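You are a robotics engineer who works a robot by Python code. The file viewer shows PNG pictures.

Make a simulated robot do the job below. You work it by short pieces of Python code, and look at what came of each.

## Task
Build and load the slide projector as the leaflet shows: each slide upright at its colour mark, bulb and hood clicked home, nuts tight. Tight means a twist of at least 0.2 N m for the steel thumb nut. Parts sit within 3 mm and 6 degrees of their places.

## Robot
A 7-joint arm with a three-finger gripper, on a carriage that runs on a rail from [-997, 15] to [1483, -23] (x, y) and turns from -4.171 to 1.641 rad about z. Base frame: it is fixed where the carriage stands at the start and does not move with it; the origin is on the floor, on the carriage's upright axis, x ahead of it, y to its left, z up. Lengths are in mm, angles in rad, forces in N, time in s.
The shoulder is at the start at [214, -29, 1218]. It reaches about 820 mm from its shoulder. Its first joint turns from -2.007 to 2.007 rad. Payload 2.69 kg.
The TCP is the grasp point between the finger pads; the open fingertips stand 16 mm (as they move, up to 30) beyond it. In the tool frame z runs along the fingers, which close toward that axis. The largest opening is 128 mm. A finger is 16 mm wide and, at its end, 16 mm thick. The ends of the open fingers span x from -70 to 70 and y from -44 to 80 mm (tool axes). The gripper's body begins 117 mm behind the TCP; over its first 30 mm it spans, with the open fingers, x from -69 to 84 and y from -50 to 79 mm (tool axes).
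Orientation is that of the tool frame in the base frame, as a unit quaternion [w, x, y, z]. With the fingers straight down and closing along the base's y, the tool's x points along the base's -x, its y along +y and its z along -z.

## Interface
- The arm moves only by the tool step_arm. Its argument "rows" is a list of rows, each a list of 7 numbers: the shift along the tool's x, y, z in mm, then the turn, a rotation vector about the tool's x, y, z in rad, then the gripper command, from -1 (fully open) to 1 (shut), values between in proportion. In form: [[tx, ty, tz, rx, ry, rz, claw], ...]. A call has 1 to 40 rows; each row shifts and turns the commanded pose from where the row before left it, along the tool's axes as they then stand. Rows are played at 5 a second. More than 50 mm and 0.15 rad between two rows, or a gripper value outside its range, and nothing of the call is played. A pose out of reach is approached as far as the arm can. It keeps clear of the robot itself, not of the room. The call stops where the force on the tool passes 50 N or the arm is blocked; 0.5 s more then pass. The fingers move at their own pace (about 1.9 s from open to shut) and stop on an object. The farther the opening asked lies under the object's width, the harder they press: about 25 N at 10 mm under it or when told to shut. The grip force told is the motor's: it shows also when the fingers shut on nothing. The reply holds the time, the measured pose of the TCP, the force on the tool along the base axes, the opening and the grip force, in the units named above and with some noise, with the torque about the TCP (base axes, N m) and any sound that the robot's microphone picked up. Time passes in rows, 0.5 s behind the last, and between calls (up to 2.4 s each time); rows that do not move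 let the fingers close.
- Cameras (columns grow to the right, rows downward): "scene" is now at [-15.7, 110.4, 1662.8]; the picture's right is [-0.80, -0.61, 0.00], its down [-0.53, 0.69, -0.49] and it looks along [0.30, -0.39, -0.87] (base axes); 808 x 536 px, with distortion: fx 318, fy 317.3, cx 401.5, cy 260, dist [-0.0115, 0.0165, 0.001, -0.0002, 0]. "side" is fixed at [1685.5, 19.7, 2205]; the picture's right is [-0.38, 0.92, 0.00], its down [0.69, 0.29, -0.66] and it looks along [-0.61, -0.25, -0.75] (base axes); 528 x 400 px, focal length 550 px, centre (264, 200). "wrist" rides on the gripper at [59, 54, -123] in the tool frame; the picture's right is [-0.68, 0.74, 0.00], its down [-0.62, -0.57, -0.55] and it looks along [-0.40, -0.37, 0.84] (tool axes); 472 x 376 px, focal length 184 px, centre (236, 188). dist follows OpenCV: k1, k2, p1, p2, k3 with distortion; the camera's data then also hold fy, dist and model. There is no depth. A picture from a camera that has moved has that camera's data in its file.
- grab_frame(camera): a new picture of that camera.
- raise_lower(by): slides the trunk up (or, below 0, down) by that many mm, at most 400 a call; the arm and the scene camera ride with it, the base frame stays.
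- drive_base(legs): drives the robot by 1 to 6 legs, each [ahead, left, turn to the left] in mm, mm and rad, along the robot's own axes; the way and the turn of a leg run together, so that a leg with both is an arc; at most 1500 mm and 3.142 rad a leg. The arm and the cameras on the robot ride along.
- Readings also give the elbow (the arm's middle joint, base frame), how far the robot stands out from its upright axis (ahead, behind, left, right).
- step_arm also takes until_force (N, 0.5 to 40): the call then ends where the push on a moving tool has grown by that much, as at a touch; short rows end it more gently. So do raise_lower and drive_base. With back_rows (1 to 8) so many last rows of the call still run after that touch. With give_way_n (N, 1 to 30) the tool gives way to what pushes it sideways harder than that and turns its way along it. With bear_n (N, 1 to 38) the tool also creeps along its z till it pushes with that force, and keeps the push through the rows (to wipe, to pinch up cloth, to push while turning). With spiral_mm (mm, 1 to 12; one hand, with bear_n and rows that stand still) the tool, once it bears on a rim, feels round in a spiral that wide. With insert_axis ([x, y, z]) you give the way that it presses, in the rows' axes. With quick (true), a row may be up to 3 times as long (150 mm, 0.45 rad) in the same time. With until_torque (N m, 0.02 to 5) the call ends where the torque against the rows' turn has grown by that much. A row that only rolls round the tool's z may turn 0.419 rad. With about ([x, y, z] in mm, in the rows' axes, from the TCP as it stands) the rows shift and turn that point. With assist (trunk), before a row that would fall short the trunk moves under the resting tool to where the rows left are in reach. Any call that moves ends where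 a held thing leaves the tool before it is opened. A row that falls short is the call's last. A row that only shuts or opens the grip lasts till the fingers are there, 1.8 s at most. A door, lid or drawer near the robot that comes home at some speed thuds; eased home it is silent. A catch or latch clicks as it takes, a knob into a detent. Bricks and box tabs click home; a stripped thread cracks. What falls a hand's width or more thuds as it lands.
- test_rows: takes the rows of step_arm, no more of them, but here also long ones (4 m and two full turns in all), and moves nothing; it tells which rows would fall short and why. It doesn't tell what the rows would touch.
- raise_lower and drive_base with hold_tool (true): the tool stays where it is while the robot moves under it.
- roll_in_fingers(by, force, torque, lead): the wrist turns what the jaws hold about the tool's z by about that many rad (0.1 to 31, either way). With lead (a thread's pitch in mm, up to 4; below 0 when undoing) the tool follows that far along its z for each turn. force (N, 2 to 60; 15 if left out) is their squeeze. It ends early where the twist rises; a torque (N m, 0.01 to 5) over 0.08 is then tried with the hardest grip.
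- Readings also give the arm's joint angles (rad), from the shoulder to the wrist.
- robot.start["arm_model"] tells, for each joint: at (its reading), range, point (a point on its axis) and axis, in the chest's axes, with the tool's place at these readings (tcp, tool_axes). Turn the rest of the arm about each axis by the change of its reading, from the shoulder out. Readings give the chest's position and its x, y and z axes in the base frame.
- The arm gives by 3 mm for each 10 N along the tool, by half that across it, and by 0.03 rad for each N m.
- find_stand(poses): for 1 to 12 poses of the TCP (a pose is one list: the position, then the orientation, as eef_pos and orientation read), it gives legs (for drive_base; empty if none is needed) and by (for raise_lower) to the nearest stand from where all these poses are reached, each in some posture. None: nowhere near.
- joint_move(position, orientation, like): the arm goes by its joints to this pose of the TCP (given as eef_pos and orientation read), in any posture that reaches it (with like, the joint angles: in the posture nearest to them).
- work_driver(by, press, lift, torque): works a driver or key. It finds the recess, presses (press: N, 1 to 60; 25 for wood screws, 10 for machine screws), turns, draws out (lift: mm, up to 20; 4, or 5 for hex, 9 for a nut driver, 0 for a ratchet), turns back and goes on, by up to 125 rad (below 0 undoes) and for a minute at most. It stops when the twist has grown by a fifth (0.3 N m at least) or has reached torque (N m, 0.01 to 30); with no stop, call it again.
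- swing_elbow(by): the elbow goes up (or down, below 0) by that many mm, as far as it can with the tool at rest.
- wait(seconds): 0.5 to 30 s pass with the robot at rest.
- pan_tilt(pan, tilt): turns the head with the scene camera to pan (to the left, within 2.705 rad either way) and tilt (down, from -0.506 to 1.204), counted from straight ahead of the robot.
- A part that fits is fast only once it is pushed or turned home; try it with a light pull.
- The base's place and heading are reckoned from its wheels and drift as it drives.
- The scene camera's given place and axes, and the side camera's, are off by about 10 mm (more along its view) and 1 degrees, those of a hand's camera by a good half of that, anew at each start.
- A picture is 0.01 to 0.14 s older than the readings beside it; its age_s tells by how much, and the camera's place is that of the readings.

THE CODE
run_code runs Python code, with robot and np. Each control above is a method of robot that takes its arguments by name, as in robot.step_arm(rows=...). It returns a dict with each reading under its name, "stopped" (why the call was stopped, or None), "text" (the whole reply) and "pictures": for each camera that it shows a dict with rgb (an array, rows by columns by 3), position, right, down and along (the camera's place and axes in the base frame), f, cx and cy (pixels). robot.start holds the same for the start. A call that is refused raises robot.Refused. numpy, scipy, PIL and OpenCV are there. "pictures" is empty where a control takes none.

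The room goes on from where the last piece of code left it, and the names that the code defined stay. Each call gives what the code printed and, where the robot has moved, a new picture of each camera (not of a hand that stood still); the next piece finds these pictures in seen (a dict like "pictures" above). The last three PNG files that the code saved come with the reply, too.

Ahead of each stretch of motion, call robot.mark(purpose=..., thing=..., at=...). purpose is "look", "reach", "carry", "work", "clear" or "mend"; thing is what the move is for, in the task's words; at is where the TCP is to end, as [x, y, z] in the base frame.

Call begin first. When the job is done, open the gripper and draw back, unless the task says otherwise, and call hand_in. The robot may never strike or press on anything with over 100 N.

Request:
begin()

```text
The code runs in /workdir/runs/start0.
time: 0.0
eef_pos: [548.7, -127.1, 1214.5]
orientation: [0.0, 0.0, 1.0, 0.0]
force: [-0.3, -0.4, -0.3]
ft_torque: [-0.02, -0.02, 0.03]
grip_width: 128.1
grip_force: 0.0
joint angles: [0.187, 0.096, 0.281, 1.48, -0.497, 1.655, -0.78]
elbow: [324.0, -59.4, 1504.5]
trunk travel left (down, up): [-855.0, 135.0]
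robot x, y, heading: [0.8, 1.6, 0.002]
stands out: [1695.0, 1209.0, 229.0, 218.0]
chest position: [-0.5, -0.1, 1237.2]
chest axes: [[1.0, 0.0, 0.0], [0.0, 1.0, 0.0], [0.0, 0.0, 1.0]]
head pan, tilt: [-0.92, 1.059]
at 0 s; pictures: scene, wrist, side
```

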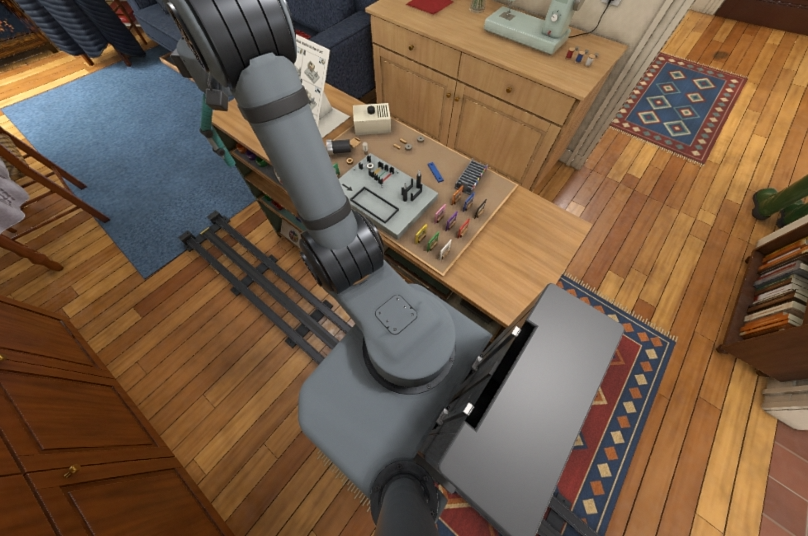

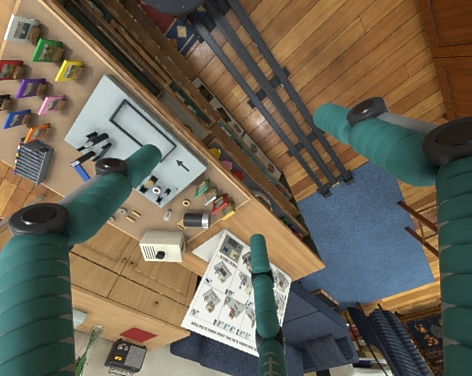

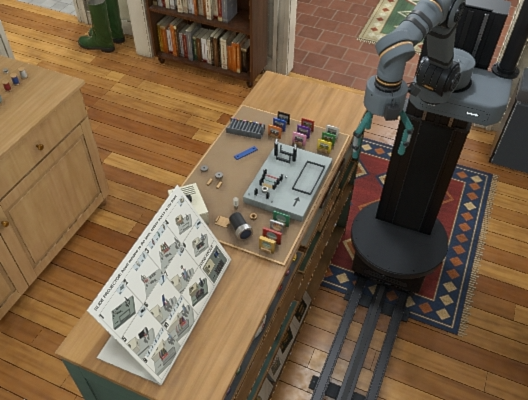

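```python
import numpy as np, cv2, json
from PIL import Image
s=robot.start
print({k:(v if k not in('pictures','text') else None) for k,v in s.items()})
for k,p in s['pictures'].items():
    print(k,{a:(b if a!='rgb' else b.shape) for a,b in p.items()})
def up(img,box,sc,name):
    x0,y0,x1,y1=box
    im=cv2.resize(np.ascontiguousarray(img[y0:y1,x0:x1]),None,fx=sc,fy=sc,interpolation=cv2.INTER_CUBIC)
    Image.fromarray(im).save(name)
P=s['pictures']
up(P['side']['rgb'],(70,100,360,400),4,'a.png')
up(P['scene']['rgb'],(280,30,530,290),4,'b.png')
up(P['wrist']['rgb'],(0,0,320,376),3,'c.png')
```

```text
{'stopped': None, 'text': None, 'time': 0.0, 'eef_pos': [548.7, -127.1, 1214.5], 'orientation': [0.0, 0.0, 1.0, 0.0], 'force': [-0.3, -0.4, -0.3], 'ft_torque': [-0.02, -0.02, 0.03], 'grip_width': 128.1, 'grip_force': 0.0, 'joint angles': [0.187, 0.096, 0.281, 1.48, -0.497, 1.655, -0.78], 'elbow': [324.0, -59.4, 1504.5], 'trunk travel left (down, up)': [-855.0, 135.0], 'robot x, y, heading': [0.8, 1.6, 0.002], 'stands out': [1695.0, 1209.0, 229.0, 218.0], 'chest position': [-0.5, -0.1, 1237.2], 'chest axes': [[1.0, 0.0, 0.0], [0.0, 1.0, 0.0], [0.0, 0.0, 1.0]], 'head pan, tilt': [-0.92, 1.059], 'pictures': None, 'arm_model': {'at': [0.18623, 0.09634, 0.2803, 1.47969, -0.49777, 1.6537, -0.78016], 'range': [[-1.95477, 1.95477], [-2.35619, 2.35619], [-0.31416, 2.70526], [0.03491, 2.56563], [-2.86234, 2.86234], [-2.86234, 2.86234], [-3.00197, 3.00197]], 'point': [[60.0, 0.0, -100.0], [214.3, -29.1, -20.0], [214.3, -29.1, 0.0], [323.0, -60.6, 266.3], [399.7, -82.9, 286.7], [549.2, -126.3, 256.9], [549.2, -126.3, 186.9]], 'axis': [[0.0, 0.0, -1.0], [0.0, 0.0, -1.0], [0.2787, 0.9604, 0.0], [0.2787, 0.9604, 0.0], [0.9432, -0.2738, -0.1881], [0.6091, 0.6154, -0.5002], [0.0, 0.0, -1.0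]], 'slides': [False, False, False, False, False, False, False], 'tcp': [549.2, -126.3, -23.1], 'tool_axes': [[-1.0, 0.0001, 0.0], [0.0001, 1.0, 0.0], [0.0, 0.0, -1.0]]}}
scene {'position': array([ -15.7,  110.4, 1662.8]), 'right': array([-0.7959, -0.6055,  0.    ]), 'down': array([-0.5278,  0.6938, -0.49  ]), 'along': array([ 0.2967, -0.39  , -0.8717]), 'f': 318.0, 'cx': 401.5, 'cy': 260.0, 'fy': 317.3, 'dist': array([-0.0115,  0.0165,  0.001 , -0.0002,  0.    ]), 'model': 'radial', 'age_s': 0.023, 'rgb': (536, 808, 3)}
wrist {'position': array([ 489.1,  -71.8, 1337.1]), 'right': array([0.6758, 0.737 , 0.0009]), 'down': array([ 0.6162, -0.5657,  0.5479]), 'along': array([ 0.4043, -0.3698, -0.8366]), 'f': 184.3, 'cx': 236.0, 'cy': 188.0, 'age_s': 0.05, 'rgb': (376, 472, 3)}
side {'position': array([1685.5,   19.7, 2205. ]), 'right': array([-0.3805,  0.9248,  0.    ]), 'down': array([ 0.693 ,  0.2851, -0.6622]), 'along': array([-0.6124, -0.2519, -0.7494]), 'f': 549.5, 'cx': 264.0, 'cy': 200.0, 'age_s': 0.058, 'rgb': (400, 528, 3)}
at 0 s; pictures: a.png, b.png, c.png
```

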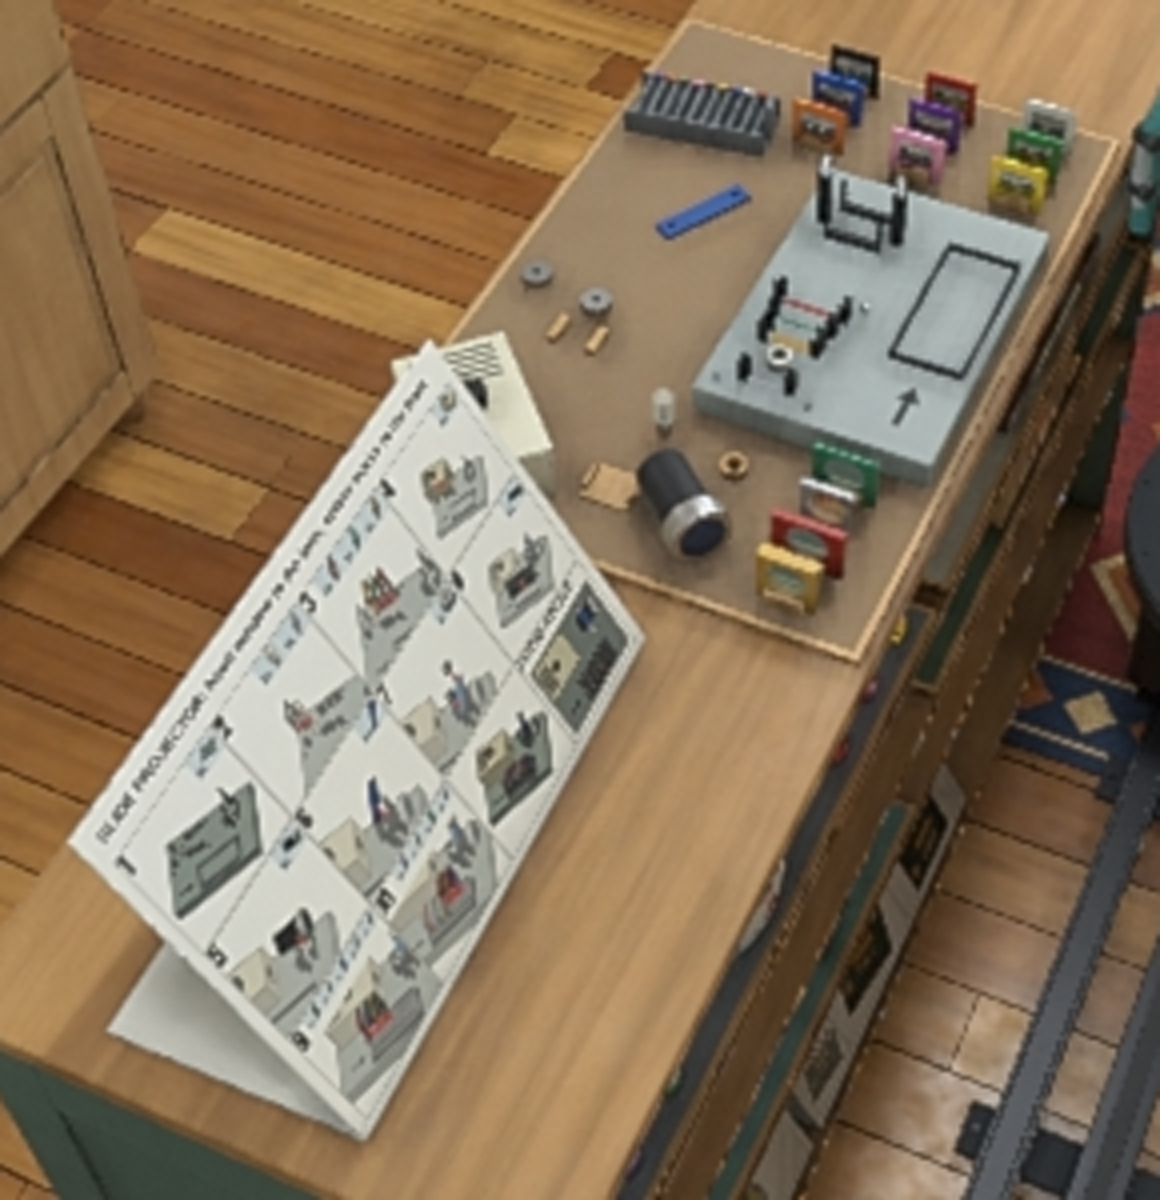

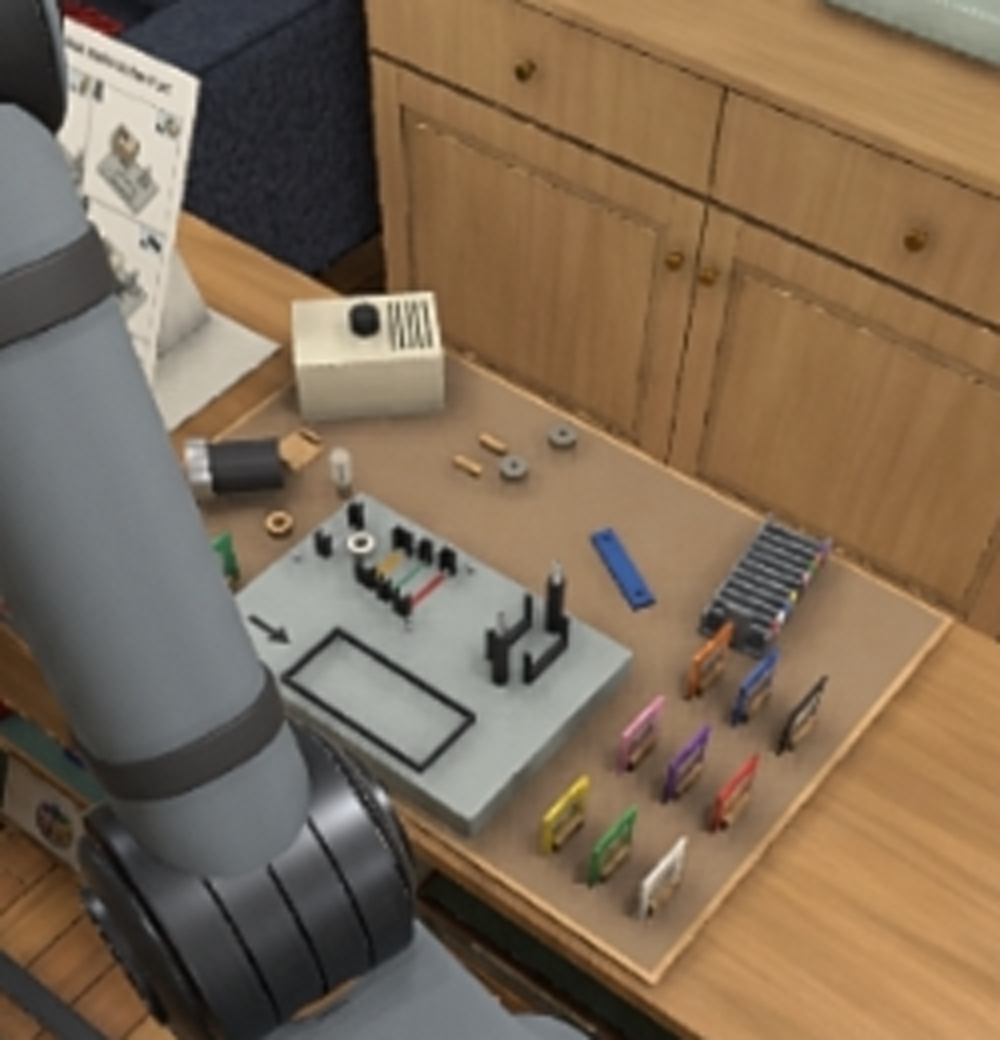

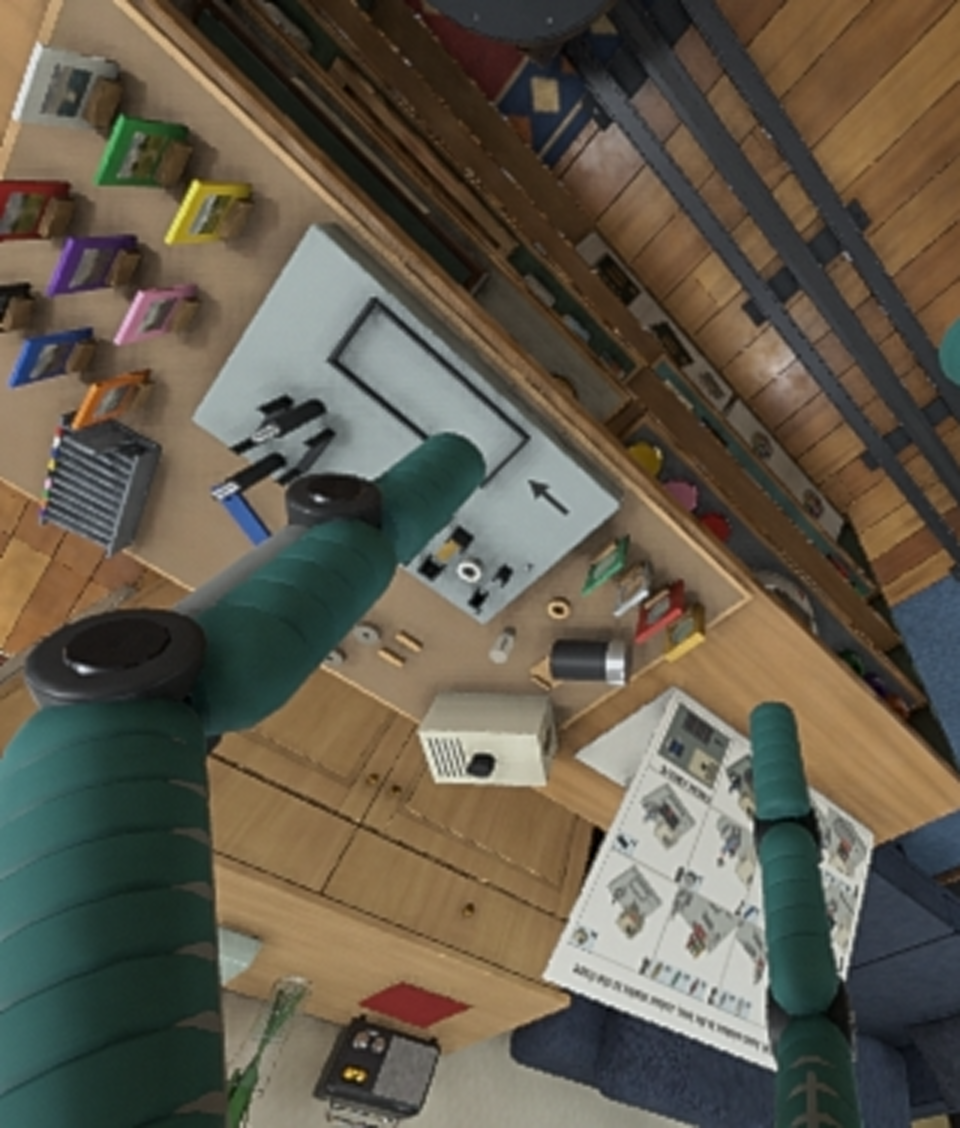

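```python
from scipy.spatial.transform import Rotation as Rot
np.set_printoptions(precision=2,suppress=True,linewidth=160)
def Kof(c): return np.array([[c['f'],0,c['cx']],[0,c.get('fy',c['f']),c['cy']],[0,0,1.]])
def Rc(c): return np.array([c['right'],c['down'],c['along']],float).T
def ray(c,u,v):
    if c.get('dist') is not None:
        x,y=cv2.undistortPoints(np.array([[[u,v]]],float),Kof(c),np.array(c['dist']))[0,0]
    else:
        x,y=(u-c['cx'])/c['f'],(v-c['cy'])/c['f']
    d=Rc(c)@np.array([x,y,1.]); return np.array(c['position'],float),d/np.linalg.norm(d)
def proj(c,X):
    X=np.atleast_2d(np.array(X,float)); Q=(X-c['position'])@Rc(c)
    if c.get('dist') is not None:
        return cv2.projectPoints(Q,np.zeros(3),np.zeros(3),Kof(c),np.array(c['dist']))[0][:,0]
    return np.c_[c['cx']+c['f']*Q[:,0]/Q[:,2],c['cy']+c['f']*Q[:,1]/Q[:,2]]
def tri(obs):
    A=np.zeros((3,3));b=np.zeros(3)
    for c,u,v in obs:
        o,d=ray(c,u,v);M=np.eye(3)-np.outer(d,d);A+=M;b+=M@o
    X=np.linalg.solve(A,b)
    return X,[np.round(proj(c,X)[0]-[u,v],1).tolist() for c,u,v in obs]
def onz(c,u,v,z):
    o,d=ray(c,u,v);return o+d*(z-o[2])/d[2]
S0=P['scene'];D0=P['side'];W0=P['wrist']
sa=lambda x,y:(D0,70+x/4-.375,100+y/4-.375)
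sb=lambda x,y:(S0,280+x/4-.375,30+y/4-.375)
sc=lambda x,y:(W0,x/3-.333,y/3-.333)
print('board front right',tri([sa(1118,142),sb(655,980)]))
print('board back right',tri([sa(692,22),sb(950,620)]))
print('board front left',tri([sa(858,657),sc(750,598)]))
print('chassis FR',tri([sa(1047,234),sb(470,820),sc(315,227)]))
print('chassis BR',tri([sb(632,655),sc(195,415)]))
print('chassis BL',tri([sa(694,388),sb(358,494),sc(483,622)]))
print('chassis FL',tri([sa(930,467),sc(620,500)]))
print('leaf TR',tri([sa(430,342),sb(199,77),sc(545,975)]))
print('leaf BR',tri([sa(643,637),sc(673,688)]))
print('leaf BL',tri([sa(365,1135),sc(873,835)]))
print('knob',tri([sb(365,315),sc(481,768)]))
print('nut',tri([sa(733,462),sb(279,521),sc(559,608)]))
print('bulb',tri([sa(663,400),sb(341,462),sc(501,648)]))
print('socket',tri([sa(780,355),sb(360,543),sc(469,571)]))
```

```text
board front right (array([ 140.73, -282.15,  834.95]), [[-2.3, -2.0], [-2.8, 2.9]])
board back right (array([ 130.53, -718.31,  839.59]), [[-1.7, -2.7], [-2.8, 2.8]])
board front left (array([ 788.56, -284.32,  847.03]), [[-0.0, -0.0], [0.0, -0.0]])
chassis FR (array([ 314.2 , -293.95,  869.42]), [[-1.0, -2.6], [-1.6, 3.3], [2.1, 3.6]])
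chassis BR (array([ 306.01, -499.9 ,  877.55]), [[-0.7, 1.7], [-1.5, 1.9]])
chassis BL (array([ 603.49, -506.02,  873.24]), [[-2.0, -2.1], [-1.8, 2.2], [0.0, 0.2]])
chassis FL (array([ 606.56, -293.48,  862.77]), [[-0.1, -0.1], [0.1, -0.1]])
leaf TR (array([ 826.3 , -598.11, 1111.63]), [[-2.6, -2.5], [-3.9, 2.0], [-2.2, -1.2]])
leaf BR (array([ 831.06, -443.08,  845.53]), [[-0.5, -0.5], [0.5, -0.4]])
leaf BL (array([1255.88, -436.51,  856.25]), [[0.9, 0.8], [-0.5, 0.4]])
knob (array([ 733.95, -684.09,  898.11]), [[0.0, 0.7], [-0.1, 0.6]])
nut (array([ 652.01, -450.25,  854.69]), [[-1.8, -1.4], [-2.2, 2.6], [-1.2, 0.8]])
bulb (array([ 634.5 , -518.52,  882.22]), [[-1.7, -1.4], [-2.2, 2.5], [-1.2, 0.7]])
socket (array([ 553.8 , -450.9 ,  886.14]), [[-2.0, -2.1], [-1.9, 2.6], [-0.0, 0.5]])
at 0 s; pictures: none, as the robot has not moved
```

```python
def Rq(q): return Rot.from_quat([q[1],q[2],q[3],q[0]]).as_matrix()
def qR(R):
    x,y,z,w=Rot.from_matrix(R).as_quat(); return [float(w),float(x),float(y),float(z)]
def Rz(a): return Rot.from_rotvec([0,0,a]).as_matrix()
def Rx(a): return Rot.from_rotvec([a,0,0]).as_matrix()
def Ry(a): return Rot.from_rotvec([0,a,0]).as_matrix()
DOWN=np.diag([-1.,1,-1])
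def Rd(deg): return Rz(np.radians(deg))@DOWN
poses=[[734,-684,900],[250,-620,870],[170,-330,880],[170,-520,880],[740,-340,890],[400,-330,900]]
print(robot.find_stand(poses=[p+qR(Rd(-90)) for p in poses])['text'])
for nm,o in dict(tray_a=[sa(627,120),sb(765,520)],tray_b=[sa(775,100),sb(765,635)],white=[sa(1050,103),sb(678,850)],black=[sa(856,50),sb(817,690)],orange=[sa(820,103),sb(717,638)],yellow=[sa(1018,160),sb(573,790)],bar=[sa(703,212),sb(622,569)],n1=[sa(537,270),sb(562,435)],n2=[sa(596,299),sb(513,466)]).items(): print(nm,tri(o))
```

```text
legs: [[465.0, -7.2, 0.0], [0.0, 0.0, -1.047]]
by: 0.0
tray_a (array([ 309.08, -704.42,  860.69]), [[-1.8, -2.6], [-2.4, 2.7]])
tray_b (array([ 238.35, -585.62,  866.52]), [[-1.8, -2.4], [-2.5, 2.6]])
white (array([ 174.71, -345.58,  893.4 ]), [[-3.0, -3.0], [-3.9, 3.9]])
black (array([ 169.58, -534.24,  892.96]), [[-2.3, -3.1], [-3.5, 3.5]])
orange (array([ 257.6 , -533.88,  895.36]), [[-2.0, -2.5], [-2.6, 2.8]])
yellow (array([ 263.34, -345.12,  895.26]), [[-2.5, -2.4], [-3.0, 3.1]])
bar (array([ 383.03, -595.41,  845.71]), [[-1.8, -2.2], [-2.0, 2.3]])
n1 (array([ 516.35, -692.69,  857.62]), [[-1.6, -2.0], [-1.6, 2.0]])
n2 (array([ 527.88, -631.47,  857.21]), [[-1.8, -2.2], [-1.8, 2.1]])
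at 0 s; pictures: scene, wrist, side
```

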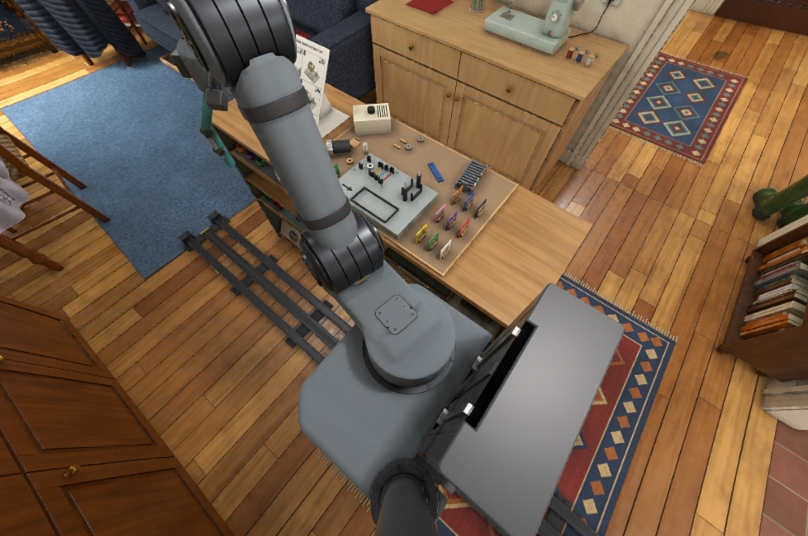

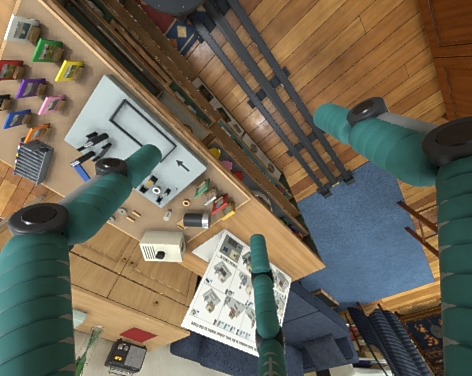

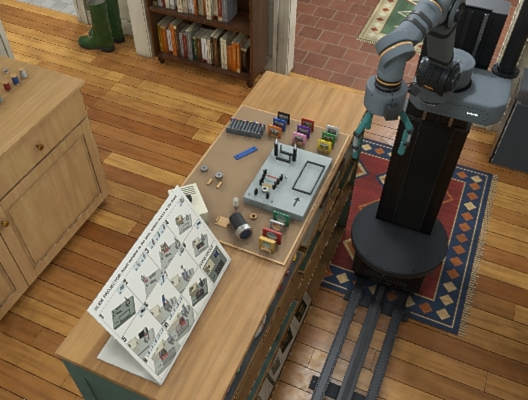

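```python
import pickle,time
from scipy.spatial.transform import Slerp
ST={'r':robot.start,'claw':-1.0}
LOG=[]
def note(r):
    ST['r']=r
    return r
def cur():
    r=ST['r']; return np.array(r['eef_pos'],float),Rq(r['orientation'])
def claw(w): return float(np.clip(1-2*w/128.,-1,1))
def brief(r):
    print({k:r.get(k) for k in ('stopped','time','eef_pos','force','ft_torque','grip_width','grip_force','joint angles')})
    t=r['text']
    for l in t.split('\n'):
        if not any(l.startswith(k) for k in ('time','eef_pos','orientation','force:','ft_torque','grip_','joint angles','elbow','trunk travel','robot x','stands out','chest','head pan')): print('  >',l)
def poses2rows(ps,p0,R0):
    rows=[];p,R=p0,R0
    for q,Q,c in ps:
        rows.append([*(R.T@(q-p)).tolist(),*Rot.from_matrix(R.T@Q).as_rotvec().tolist(),float(np.clip(c,-1,1))]);p,R=q,Q
    return rows
def plan(wps,v=40,w=0.13,blend=25,start=None,acc=2.5):
    """wps: list of (pos,R or None,claw or None); rounded polyline, eased at both ends"""
    p0,R0=start if start is not None else cur()
    Pp=[p0];Rr=[R0];Cc=[ST['claw']]
    for q,Q,c in wps:
        Pp.append(np.array(q,float));Rr.append(Rr[-1] if Q is None else Q);Cc.append(Cc[-1] if c is None else c)
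    Pp=np.array(Pp)
    seg=[max(np.linalg.norm(Pp[i+1]-Pp[i])/v,Rot.from_matrix(Rr[i].T@Rr[i+1]).magnitude()/w,1e-3) for i in range(len(Pp)-1)]
    T=np.r_[0,np.cumsum(seg)];L=T[-1]
    sl=Slerp(T,Rot.from_matrix(np.array(Rr)))
    def pos(t):
        for i in range(1,len(Pp)-1):
            la=np.linalg.norm(Pp[i]-Pp[i-1]);lb=np.linalg.norm(Pp[i+1]-Pp[i])
            if la<1e-6 or lb<1e-6: continue
            ta=seg[i-1]*min(.45,blend/la);tb=seg[i]*min(.45,blend/lb)
            if T[i]-ta<t<T[i]+tb:
                A=Pp[i]+(Pp[i-1]-Pp[i])*ta/seg[i-1];B=Pp[i]+(Pp[i+1]-Pp[i])*tb/seg[i]
                u=.5*(t-T[i]+ta)/ta if t<T[i] else .5+.5*(t-T[i])/tb
                return (1-u)**2*A+2*u*(1-u)*Pp[i]+u*u*B
        return np.array([np.interp(t,T,Pp[:,k]) for k in range(3)])
    n=max(1,int(np.ceil(L+min(acc,L)-1e-6)));a=min(acc,n/2)
    tt=np.linspace(0,n,n*20+1);vel=np.minimum(1,np.minimum(tt,n-tt)/a);cs=np.r_[0,np.cumsum((vel[1:]+vel[:-1])/2)];cs=cs/cs[-1]*L
    ts=np.clip(cs[20::20],0,L)
    ps=[(pos(t),sl(t).as_matrix(),np.interp(t,T,Cc)) for t in ts]
    return poses2rows(ps,p0,R0)
def play(rows,show=True,**kw):
    r=None
    for i in range(0,len(rows),40):
        r=note(robot.step_arm(rows=rows[i:i+40],**kw));ST['claw']=rows[i:i+40][-1][6]
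        if r['stopped']: break
    if show: brief(r)
    return r
def go(wps,v=40,w=0.13,blend=25,hold=0,show=True,**kw):
    rows=plan(wps,v,w,blend)
    rows+= [[0,0,0,0,0,0,rows[-1][6]]]*hold
    return play(rows,show,**kw)
def test(wps,**k):
    rows=plan(wps,**k);r=robot.test_rows(rows=rows[:40]);print(len(rows),r['text']);return r
def snap(cam='wrist',n=4):
    fr=[robot.grab_frame(camera=cam) for _ in range(n)]
    c=dict(fr[-1]['pictures'][cam]);c['rgb']=np.mean([f['pictures'][cam]['rgb'].astype(np.float32) for f in fr],0).round().astype(np.uint8)
    c['tp']=np.array(ST['r']['eef_pos'],float);c['tR']=Rq(ST['r']['orientation']);c['gw']=ST['r']['grip_width']
    return c
robot.mark(purpose='look',thing='leaflet',at=[1059,-135,1214])
r=note(robot.drive_base(legs=[[510,-8,0]]));print(r['text'])
g=robot.grab_frame(camera='wrist');print(g['text'],g.keys())
```

```text
time: 3.2
eef_pos: [1065.7, -141.4, 1215.4]
orientation: [0.001, 0.007, 1.0, 0.0]
force: [0.2, 0.5, 0.5]
ft_torque: [-0.01, -0.04, 0.01]
grip_width: 128.1
grip_force: 0.0
joint angles: [0.187, 0.096, 0.279, 1.48, -0.497, 1.655, -0.78]
elbow: [838.4, -74.6, 1502.5]
trunk travel left (down, up): [-855.0, 135.0]
robot x, y, heading: [518.4, -11.0, -0.009]
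stands out: [1176.0, 1725.0, 230.0, 218.0]
chest position: [515.8, -7.1, 1236.3]
chest axes: [[0.9999, -0.013, 0.0008], [0.013, 0.9999, -0.0007], [-0.0008, 0.0007, 1.0]]
head pan, tilt: [-0.92, 1.059]
taken dict_keys(['stopped', 'text', 'taken', 'pictures'])
at 3 s; pictures: scene, wrist, side
```

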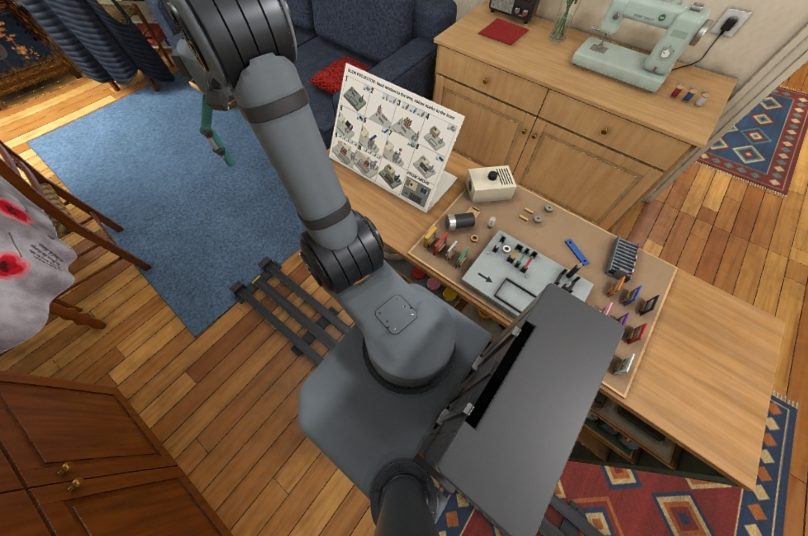

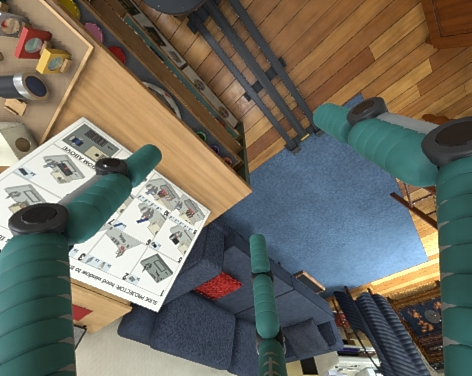

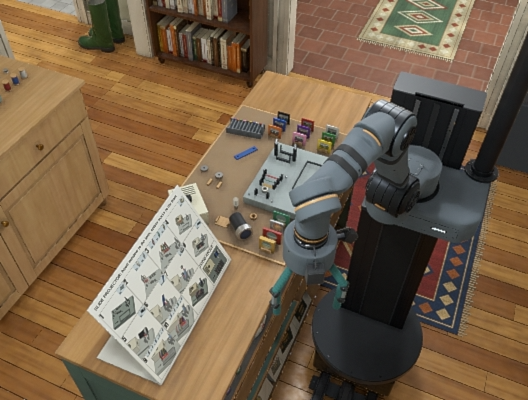

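```python
S1=snap('scene',6);W1=snap('wrist',6);D1=snap('side',6)
up(S1['rgb'],(320,50,520,230),6,'a.png')
up(W1['rgb'],(0,90,240,330),5,'b.png')
print(W1['position'],S1['position'])
```

```text
[1005.1  -84.5 1337.8] [ 502.   103.5 1662.7]
at 3 s; pictures: a.png, b.png
```

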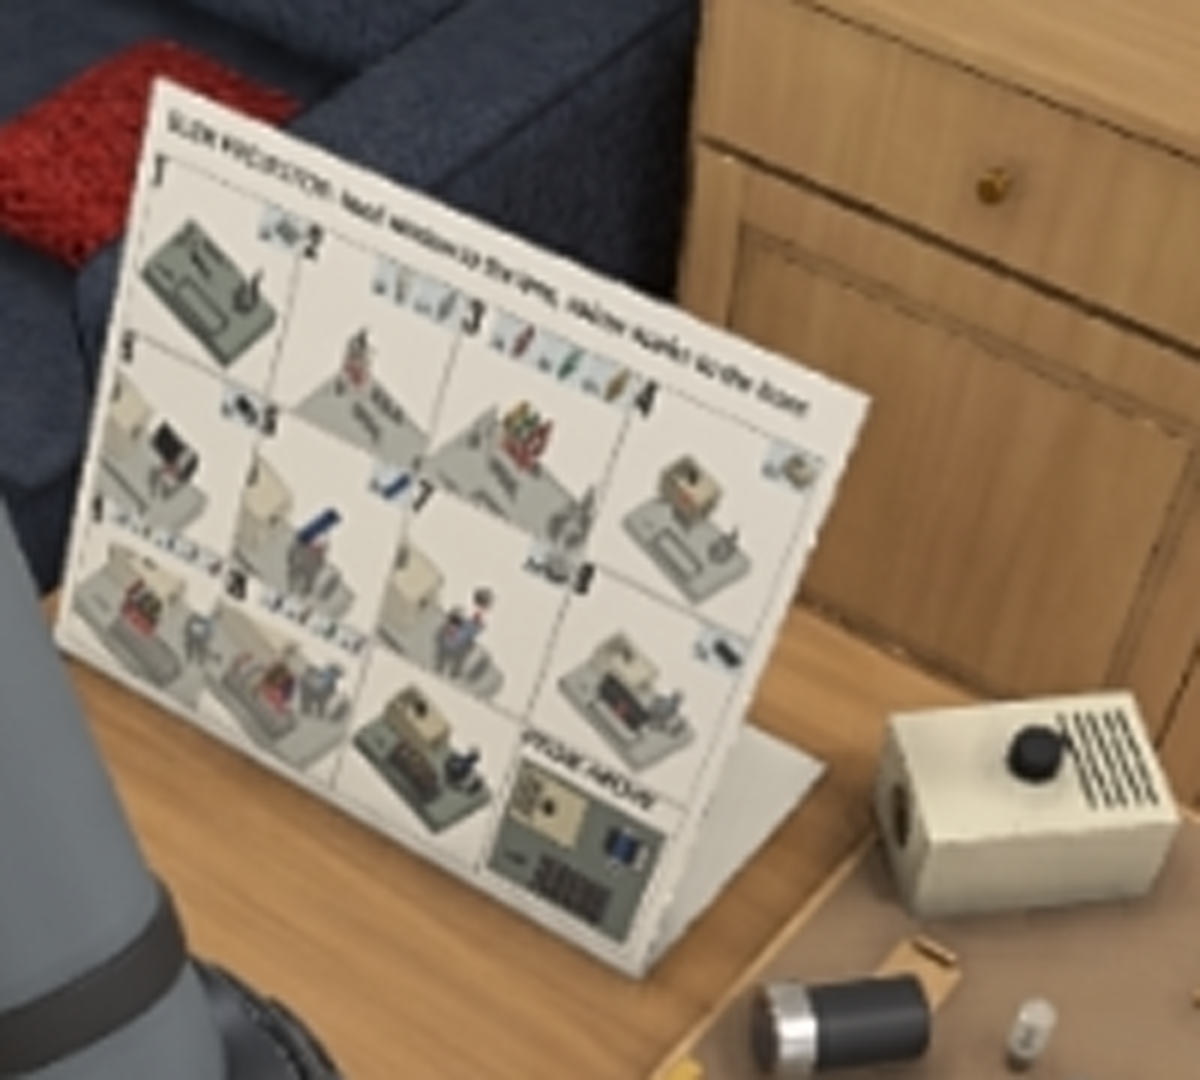

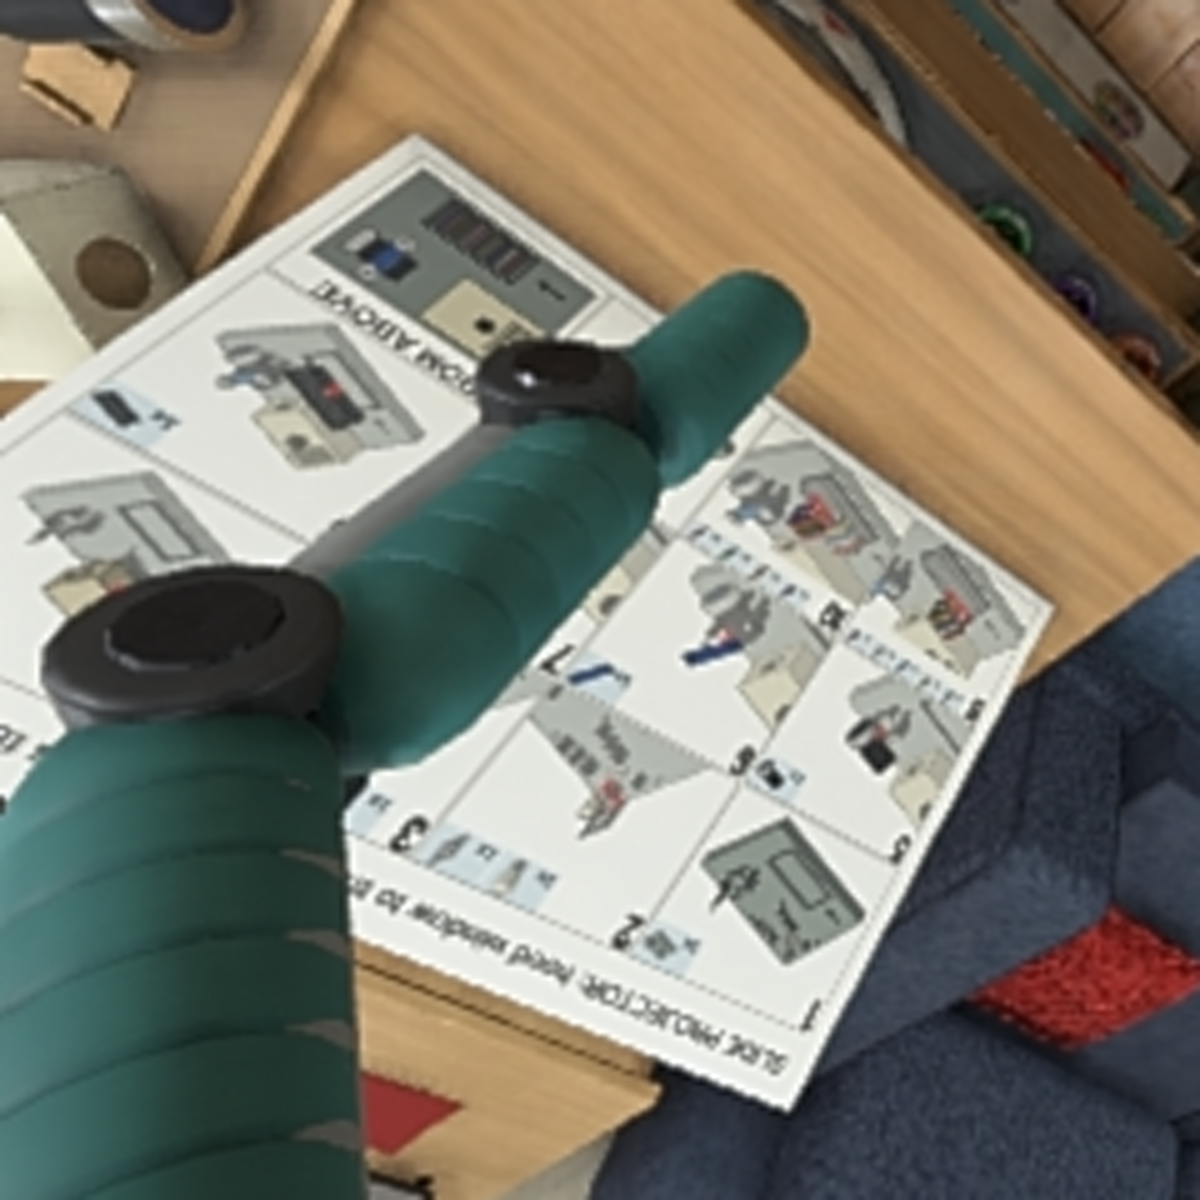

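```python
def px(c,box,sc): return lambda x,y:(c,box[0]+(x+.5)/sc-.5,box[1]+(y+.5)/sc-.5)
s1=px(S1,(320,50),6);w1=px(W1,(0,90),5)
TL=tri([s1(158,76),w1(792,1112),sa(68,843)]);TR=tri([s1(872,398),sa(430,342),sc(545,975)])
BR=tri([s1(640,978),w1(415,135),sa(643,637),sc(673,688)]);BL=tri([s1(55,643),w1(1053,605),sa(365,1135),sc(873,835)])
for a in(TL,TR,BR,BL):print(a)
C4=np.array([TL[0],TR[0],BR[0],BL[0]]);Lc=C4.mean(0)
ex=(C4[1]+C4[2]-C4[0]-C4[3])/2;eu=(C4[0]+C4[1]-C4[2]-C4[3])/2;print(Lc,np.linalg.norm(ex),np.linalg.norm(eu))
ex/=np.linalg.norm(ex);eu-=ex*(eu@ex);eu/=np.linalg.norm(eu);en=np.cross(ex,eu);print(ex,eu,en)
p,R=cur()
CP=R.T@(W1['position']-p);CR=R.T@Rc(W1);print(CP,CR)
def camat(p,R):
    M=R@CR;return dict(position=p+R@CP,right=M[:,0],down=M[:,1],along=M[:,2],f=184.3,cx=236.,cy=188.)
cdir=np.array([CP[0],CP[1],0]);cdir/=np.linalg.norm(cdir)
def lookR(z,camside):
    z=z/np.linalg.norm(z);a=camside-z*(camside@z);a/=np.linalg.norm(a)
    B=np.c_[a,np.cross(z,a),z];T=np.c_[cdir,np.cross([0,0,1],cdir),[0,0,1]]
    return B@T.T
for tilt in(40,50,59):
    t=np.radians(tilt);R_=lookR(np.array([0,-np.sin(t),-np.cos(t)]),-eu)
    p_=Lc+eu*130+en*45
    c=camat(p_,R_);print(tilt,(c['position']-Lc)@np.c_[ex,eu,en])
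    print(proj(c,[Lc+ex*a+eu*b for a in(-205,0,205) for b in(125,35,-55)]).round().tolist())
t=np.radians(50);RL=lookR(np.array([0,-np.sin(t),-np.cos(t)]),-eu)
test([(Lc+eu*135+en*45,RL,claw(30))])
```

```text
(array([1248.78, -599.99, 1110.99]), [[-3.3, 0.7], [-2.0, -1.9], [-2.5, -2.0]])
(array([ 823.52, -593.87, 1112.25]), [[-4.9, 0.7], [-0.8, -2.9], [-2.1, -1.7]])
(array([ 822.19, -444.55,  846.58]), [[-3.3, 1.1], [1.9, 3.1], [0.3, -3.1], [-1.5, -1.2]])
(array([1249.4 , -441.03,  849.99]), [[-4.1, 0.7], [-1.0, 1.8], [0.9, -1.2], [-2.4, -1.1]])
[1035.97 -519.86  979.95] 426.2441432097987 305.1321586438315
[-1.  0. -0.] [-0.   -0.51  0.86] [0.   0.86 0.51]
[  61.15   56.05 -122.52] [[-0.68 -0.62 -0.4 ]
 [ 0.74 -0.56 -0.37]
 [-0.   -0.55  0.84]]
40 [  0.01  93.11 188.29]
[[434.0, 175.0], [459.0, 79.0], [491.0, -46.0], [236.0, 175.0], [236.0, 78.0], [236.0, -46.0], [37.0, 175.0], [13.0, 78.0], [-19.0, -47.0]]
50 [  0.1   68.79 179.7 ]
[[437.0, 168.0], [485.0, 63.0], [564.0, -108.0], [236.0, 168.0], [236.0, 62.0], [236.0, -109.0], [34.0, 168.0], [-15.0, 62.0], [-93.0, -110.0]]
59 [  0.16  48.47 168.47]
[[442.0, 162.0], [516.0, 49.0], [673.0, -191.0], [236.0, 161.0], [236.0, 48.0], [236.0, -193.0], [29.0, 161.0], [-45.0, 48.0], [-204.0, -194.0]]
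14 every row is in reach
at 3 s; pictures: scene, wrist, side
```

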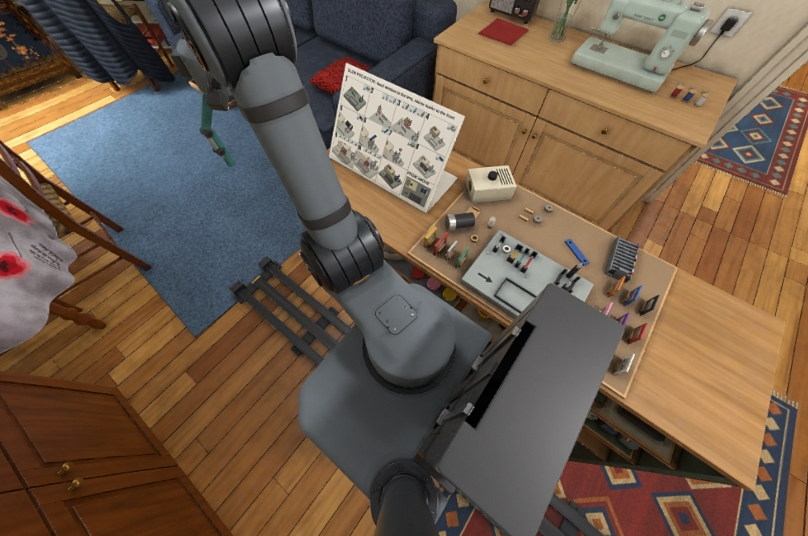

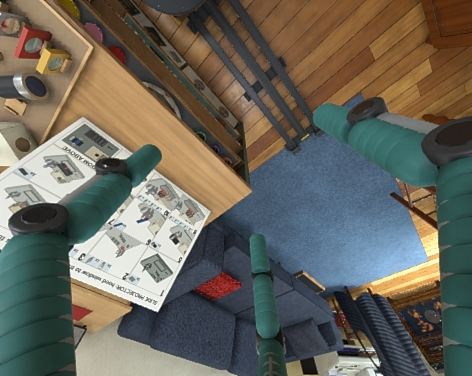

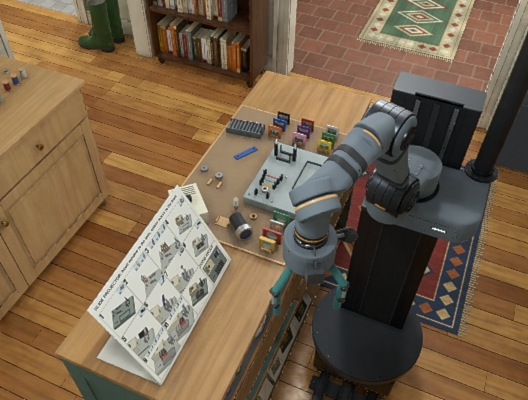

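```python
CP=np.array([59.,54,-123])
tgt=Lc+eu*135+en*50
robot.mark(purpose='look',thing='leaflet',at=tgt.tolist())
go([(Lc+eu*135+en*130,RL,claw(20)),(tgt,RL,claw(20))])
LA=snap('wrist',8)
def rect(c,a0,a1,b0,b1,sc,name=None,off=0):
    A,B=np.meshgrid(np.arange(a0,a1,1/sc),np.arange(b1,b0,-1/sc))
    X=Lc+en*off+A[...,None]*ex+B[...,None]*eu
    Q=(X-c['position'])@Rc(c);u=c['cx']+c['f']*Q[...,0]/Q[...,2];v=c['cy']+c['f']*Q[...,1]/Q[...,2]
    im=cv2.remap(c['rgb'],u.astype(np.float32),v.astype(np.float32),cv2.INTER_LANCZOS4)
    if name: Image.fromarray(im).save(name)
    return im
rect(LA,-220,10,-30,160,6,'a.png');rect(LA,-10,220,-30,160,6,'b.png');
```

```text
{'stopped': None, 'time': 6.4, 'eef_pos': [1036.5, -545.1, 1119.6], 'force': [1.3, 0.1, 0.8], 'ft_torque': [0.04, 0.0, 0.02], 'grip_width': 19.7, 'grip_force': 0.1, 'joint angles': [0.175, 0.579, 0.75, 1.52, -1.489, 0.709, 0.915]}
  > joints allow a turn about the tool's z of: [3.142, -4.014]
at 6 s; pictures: scene, wrist, side, a.png, b.png
```

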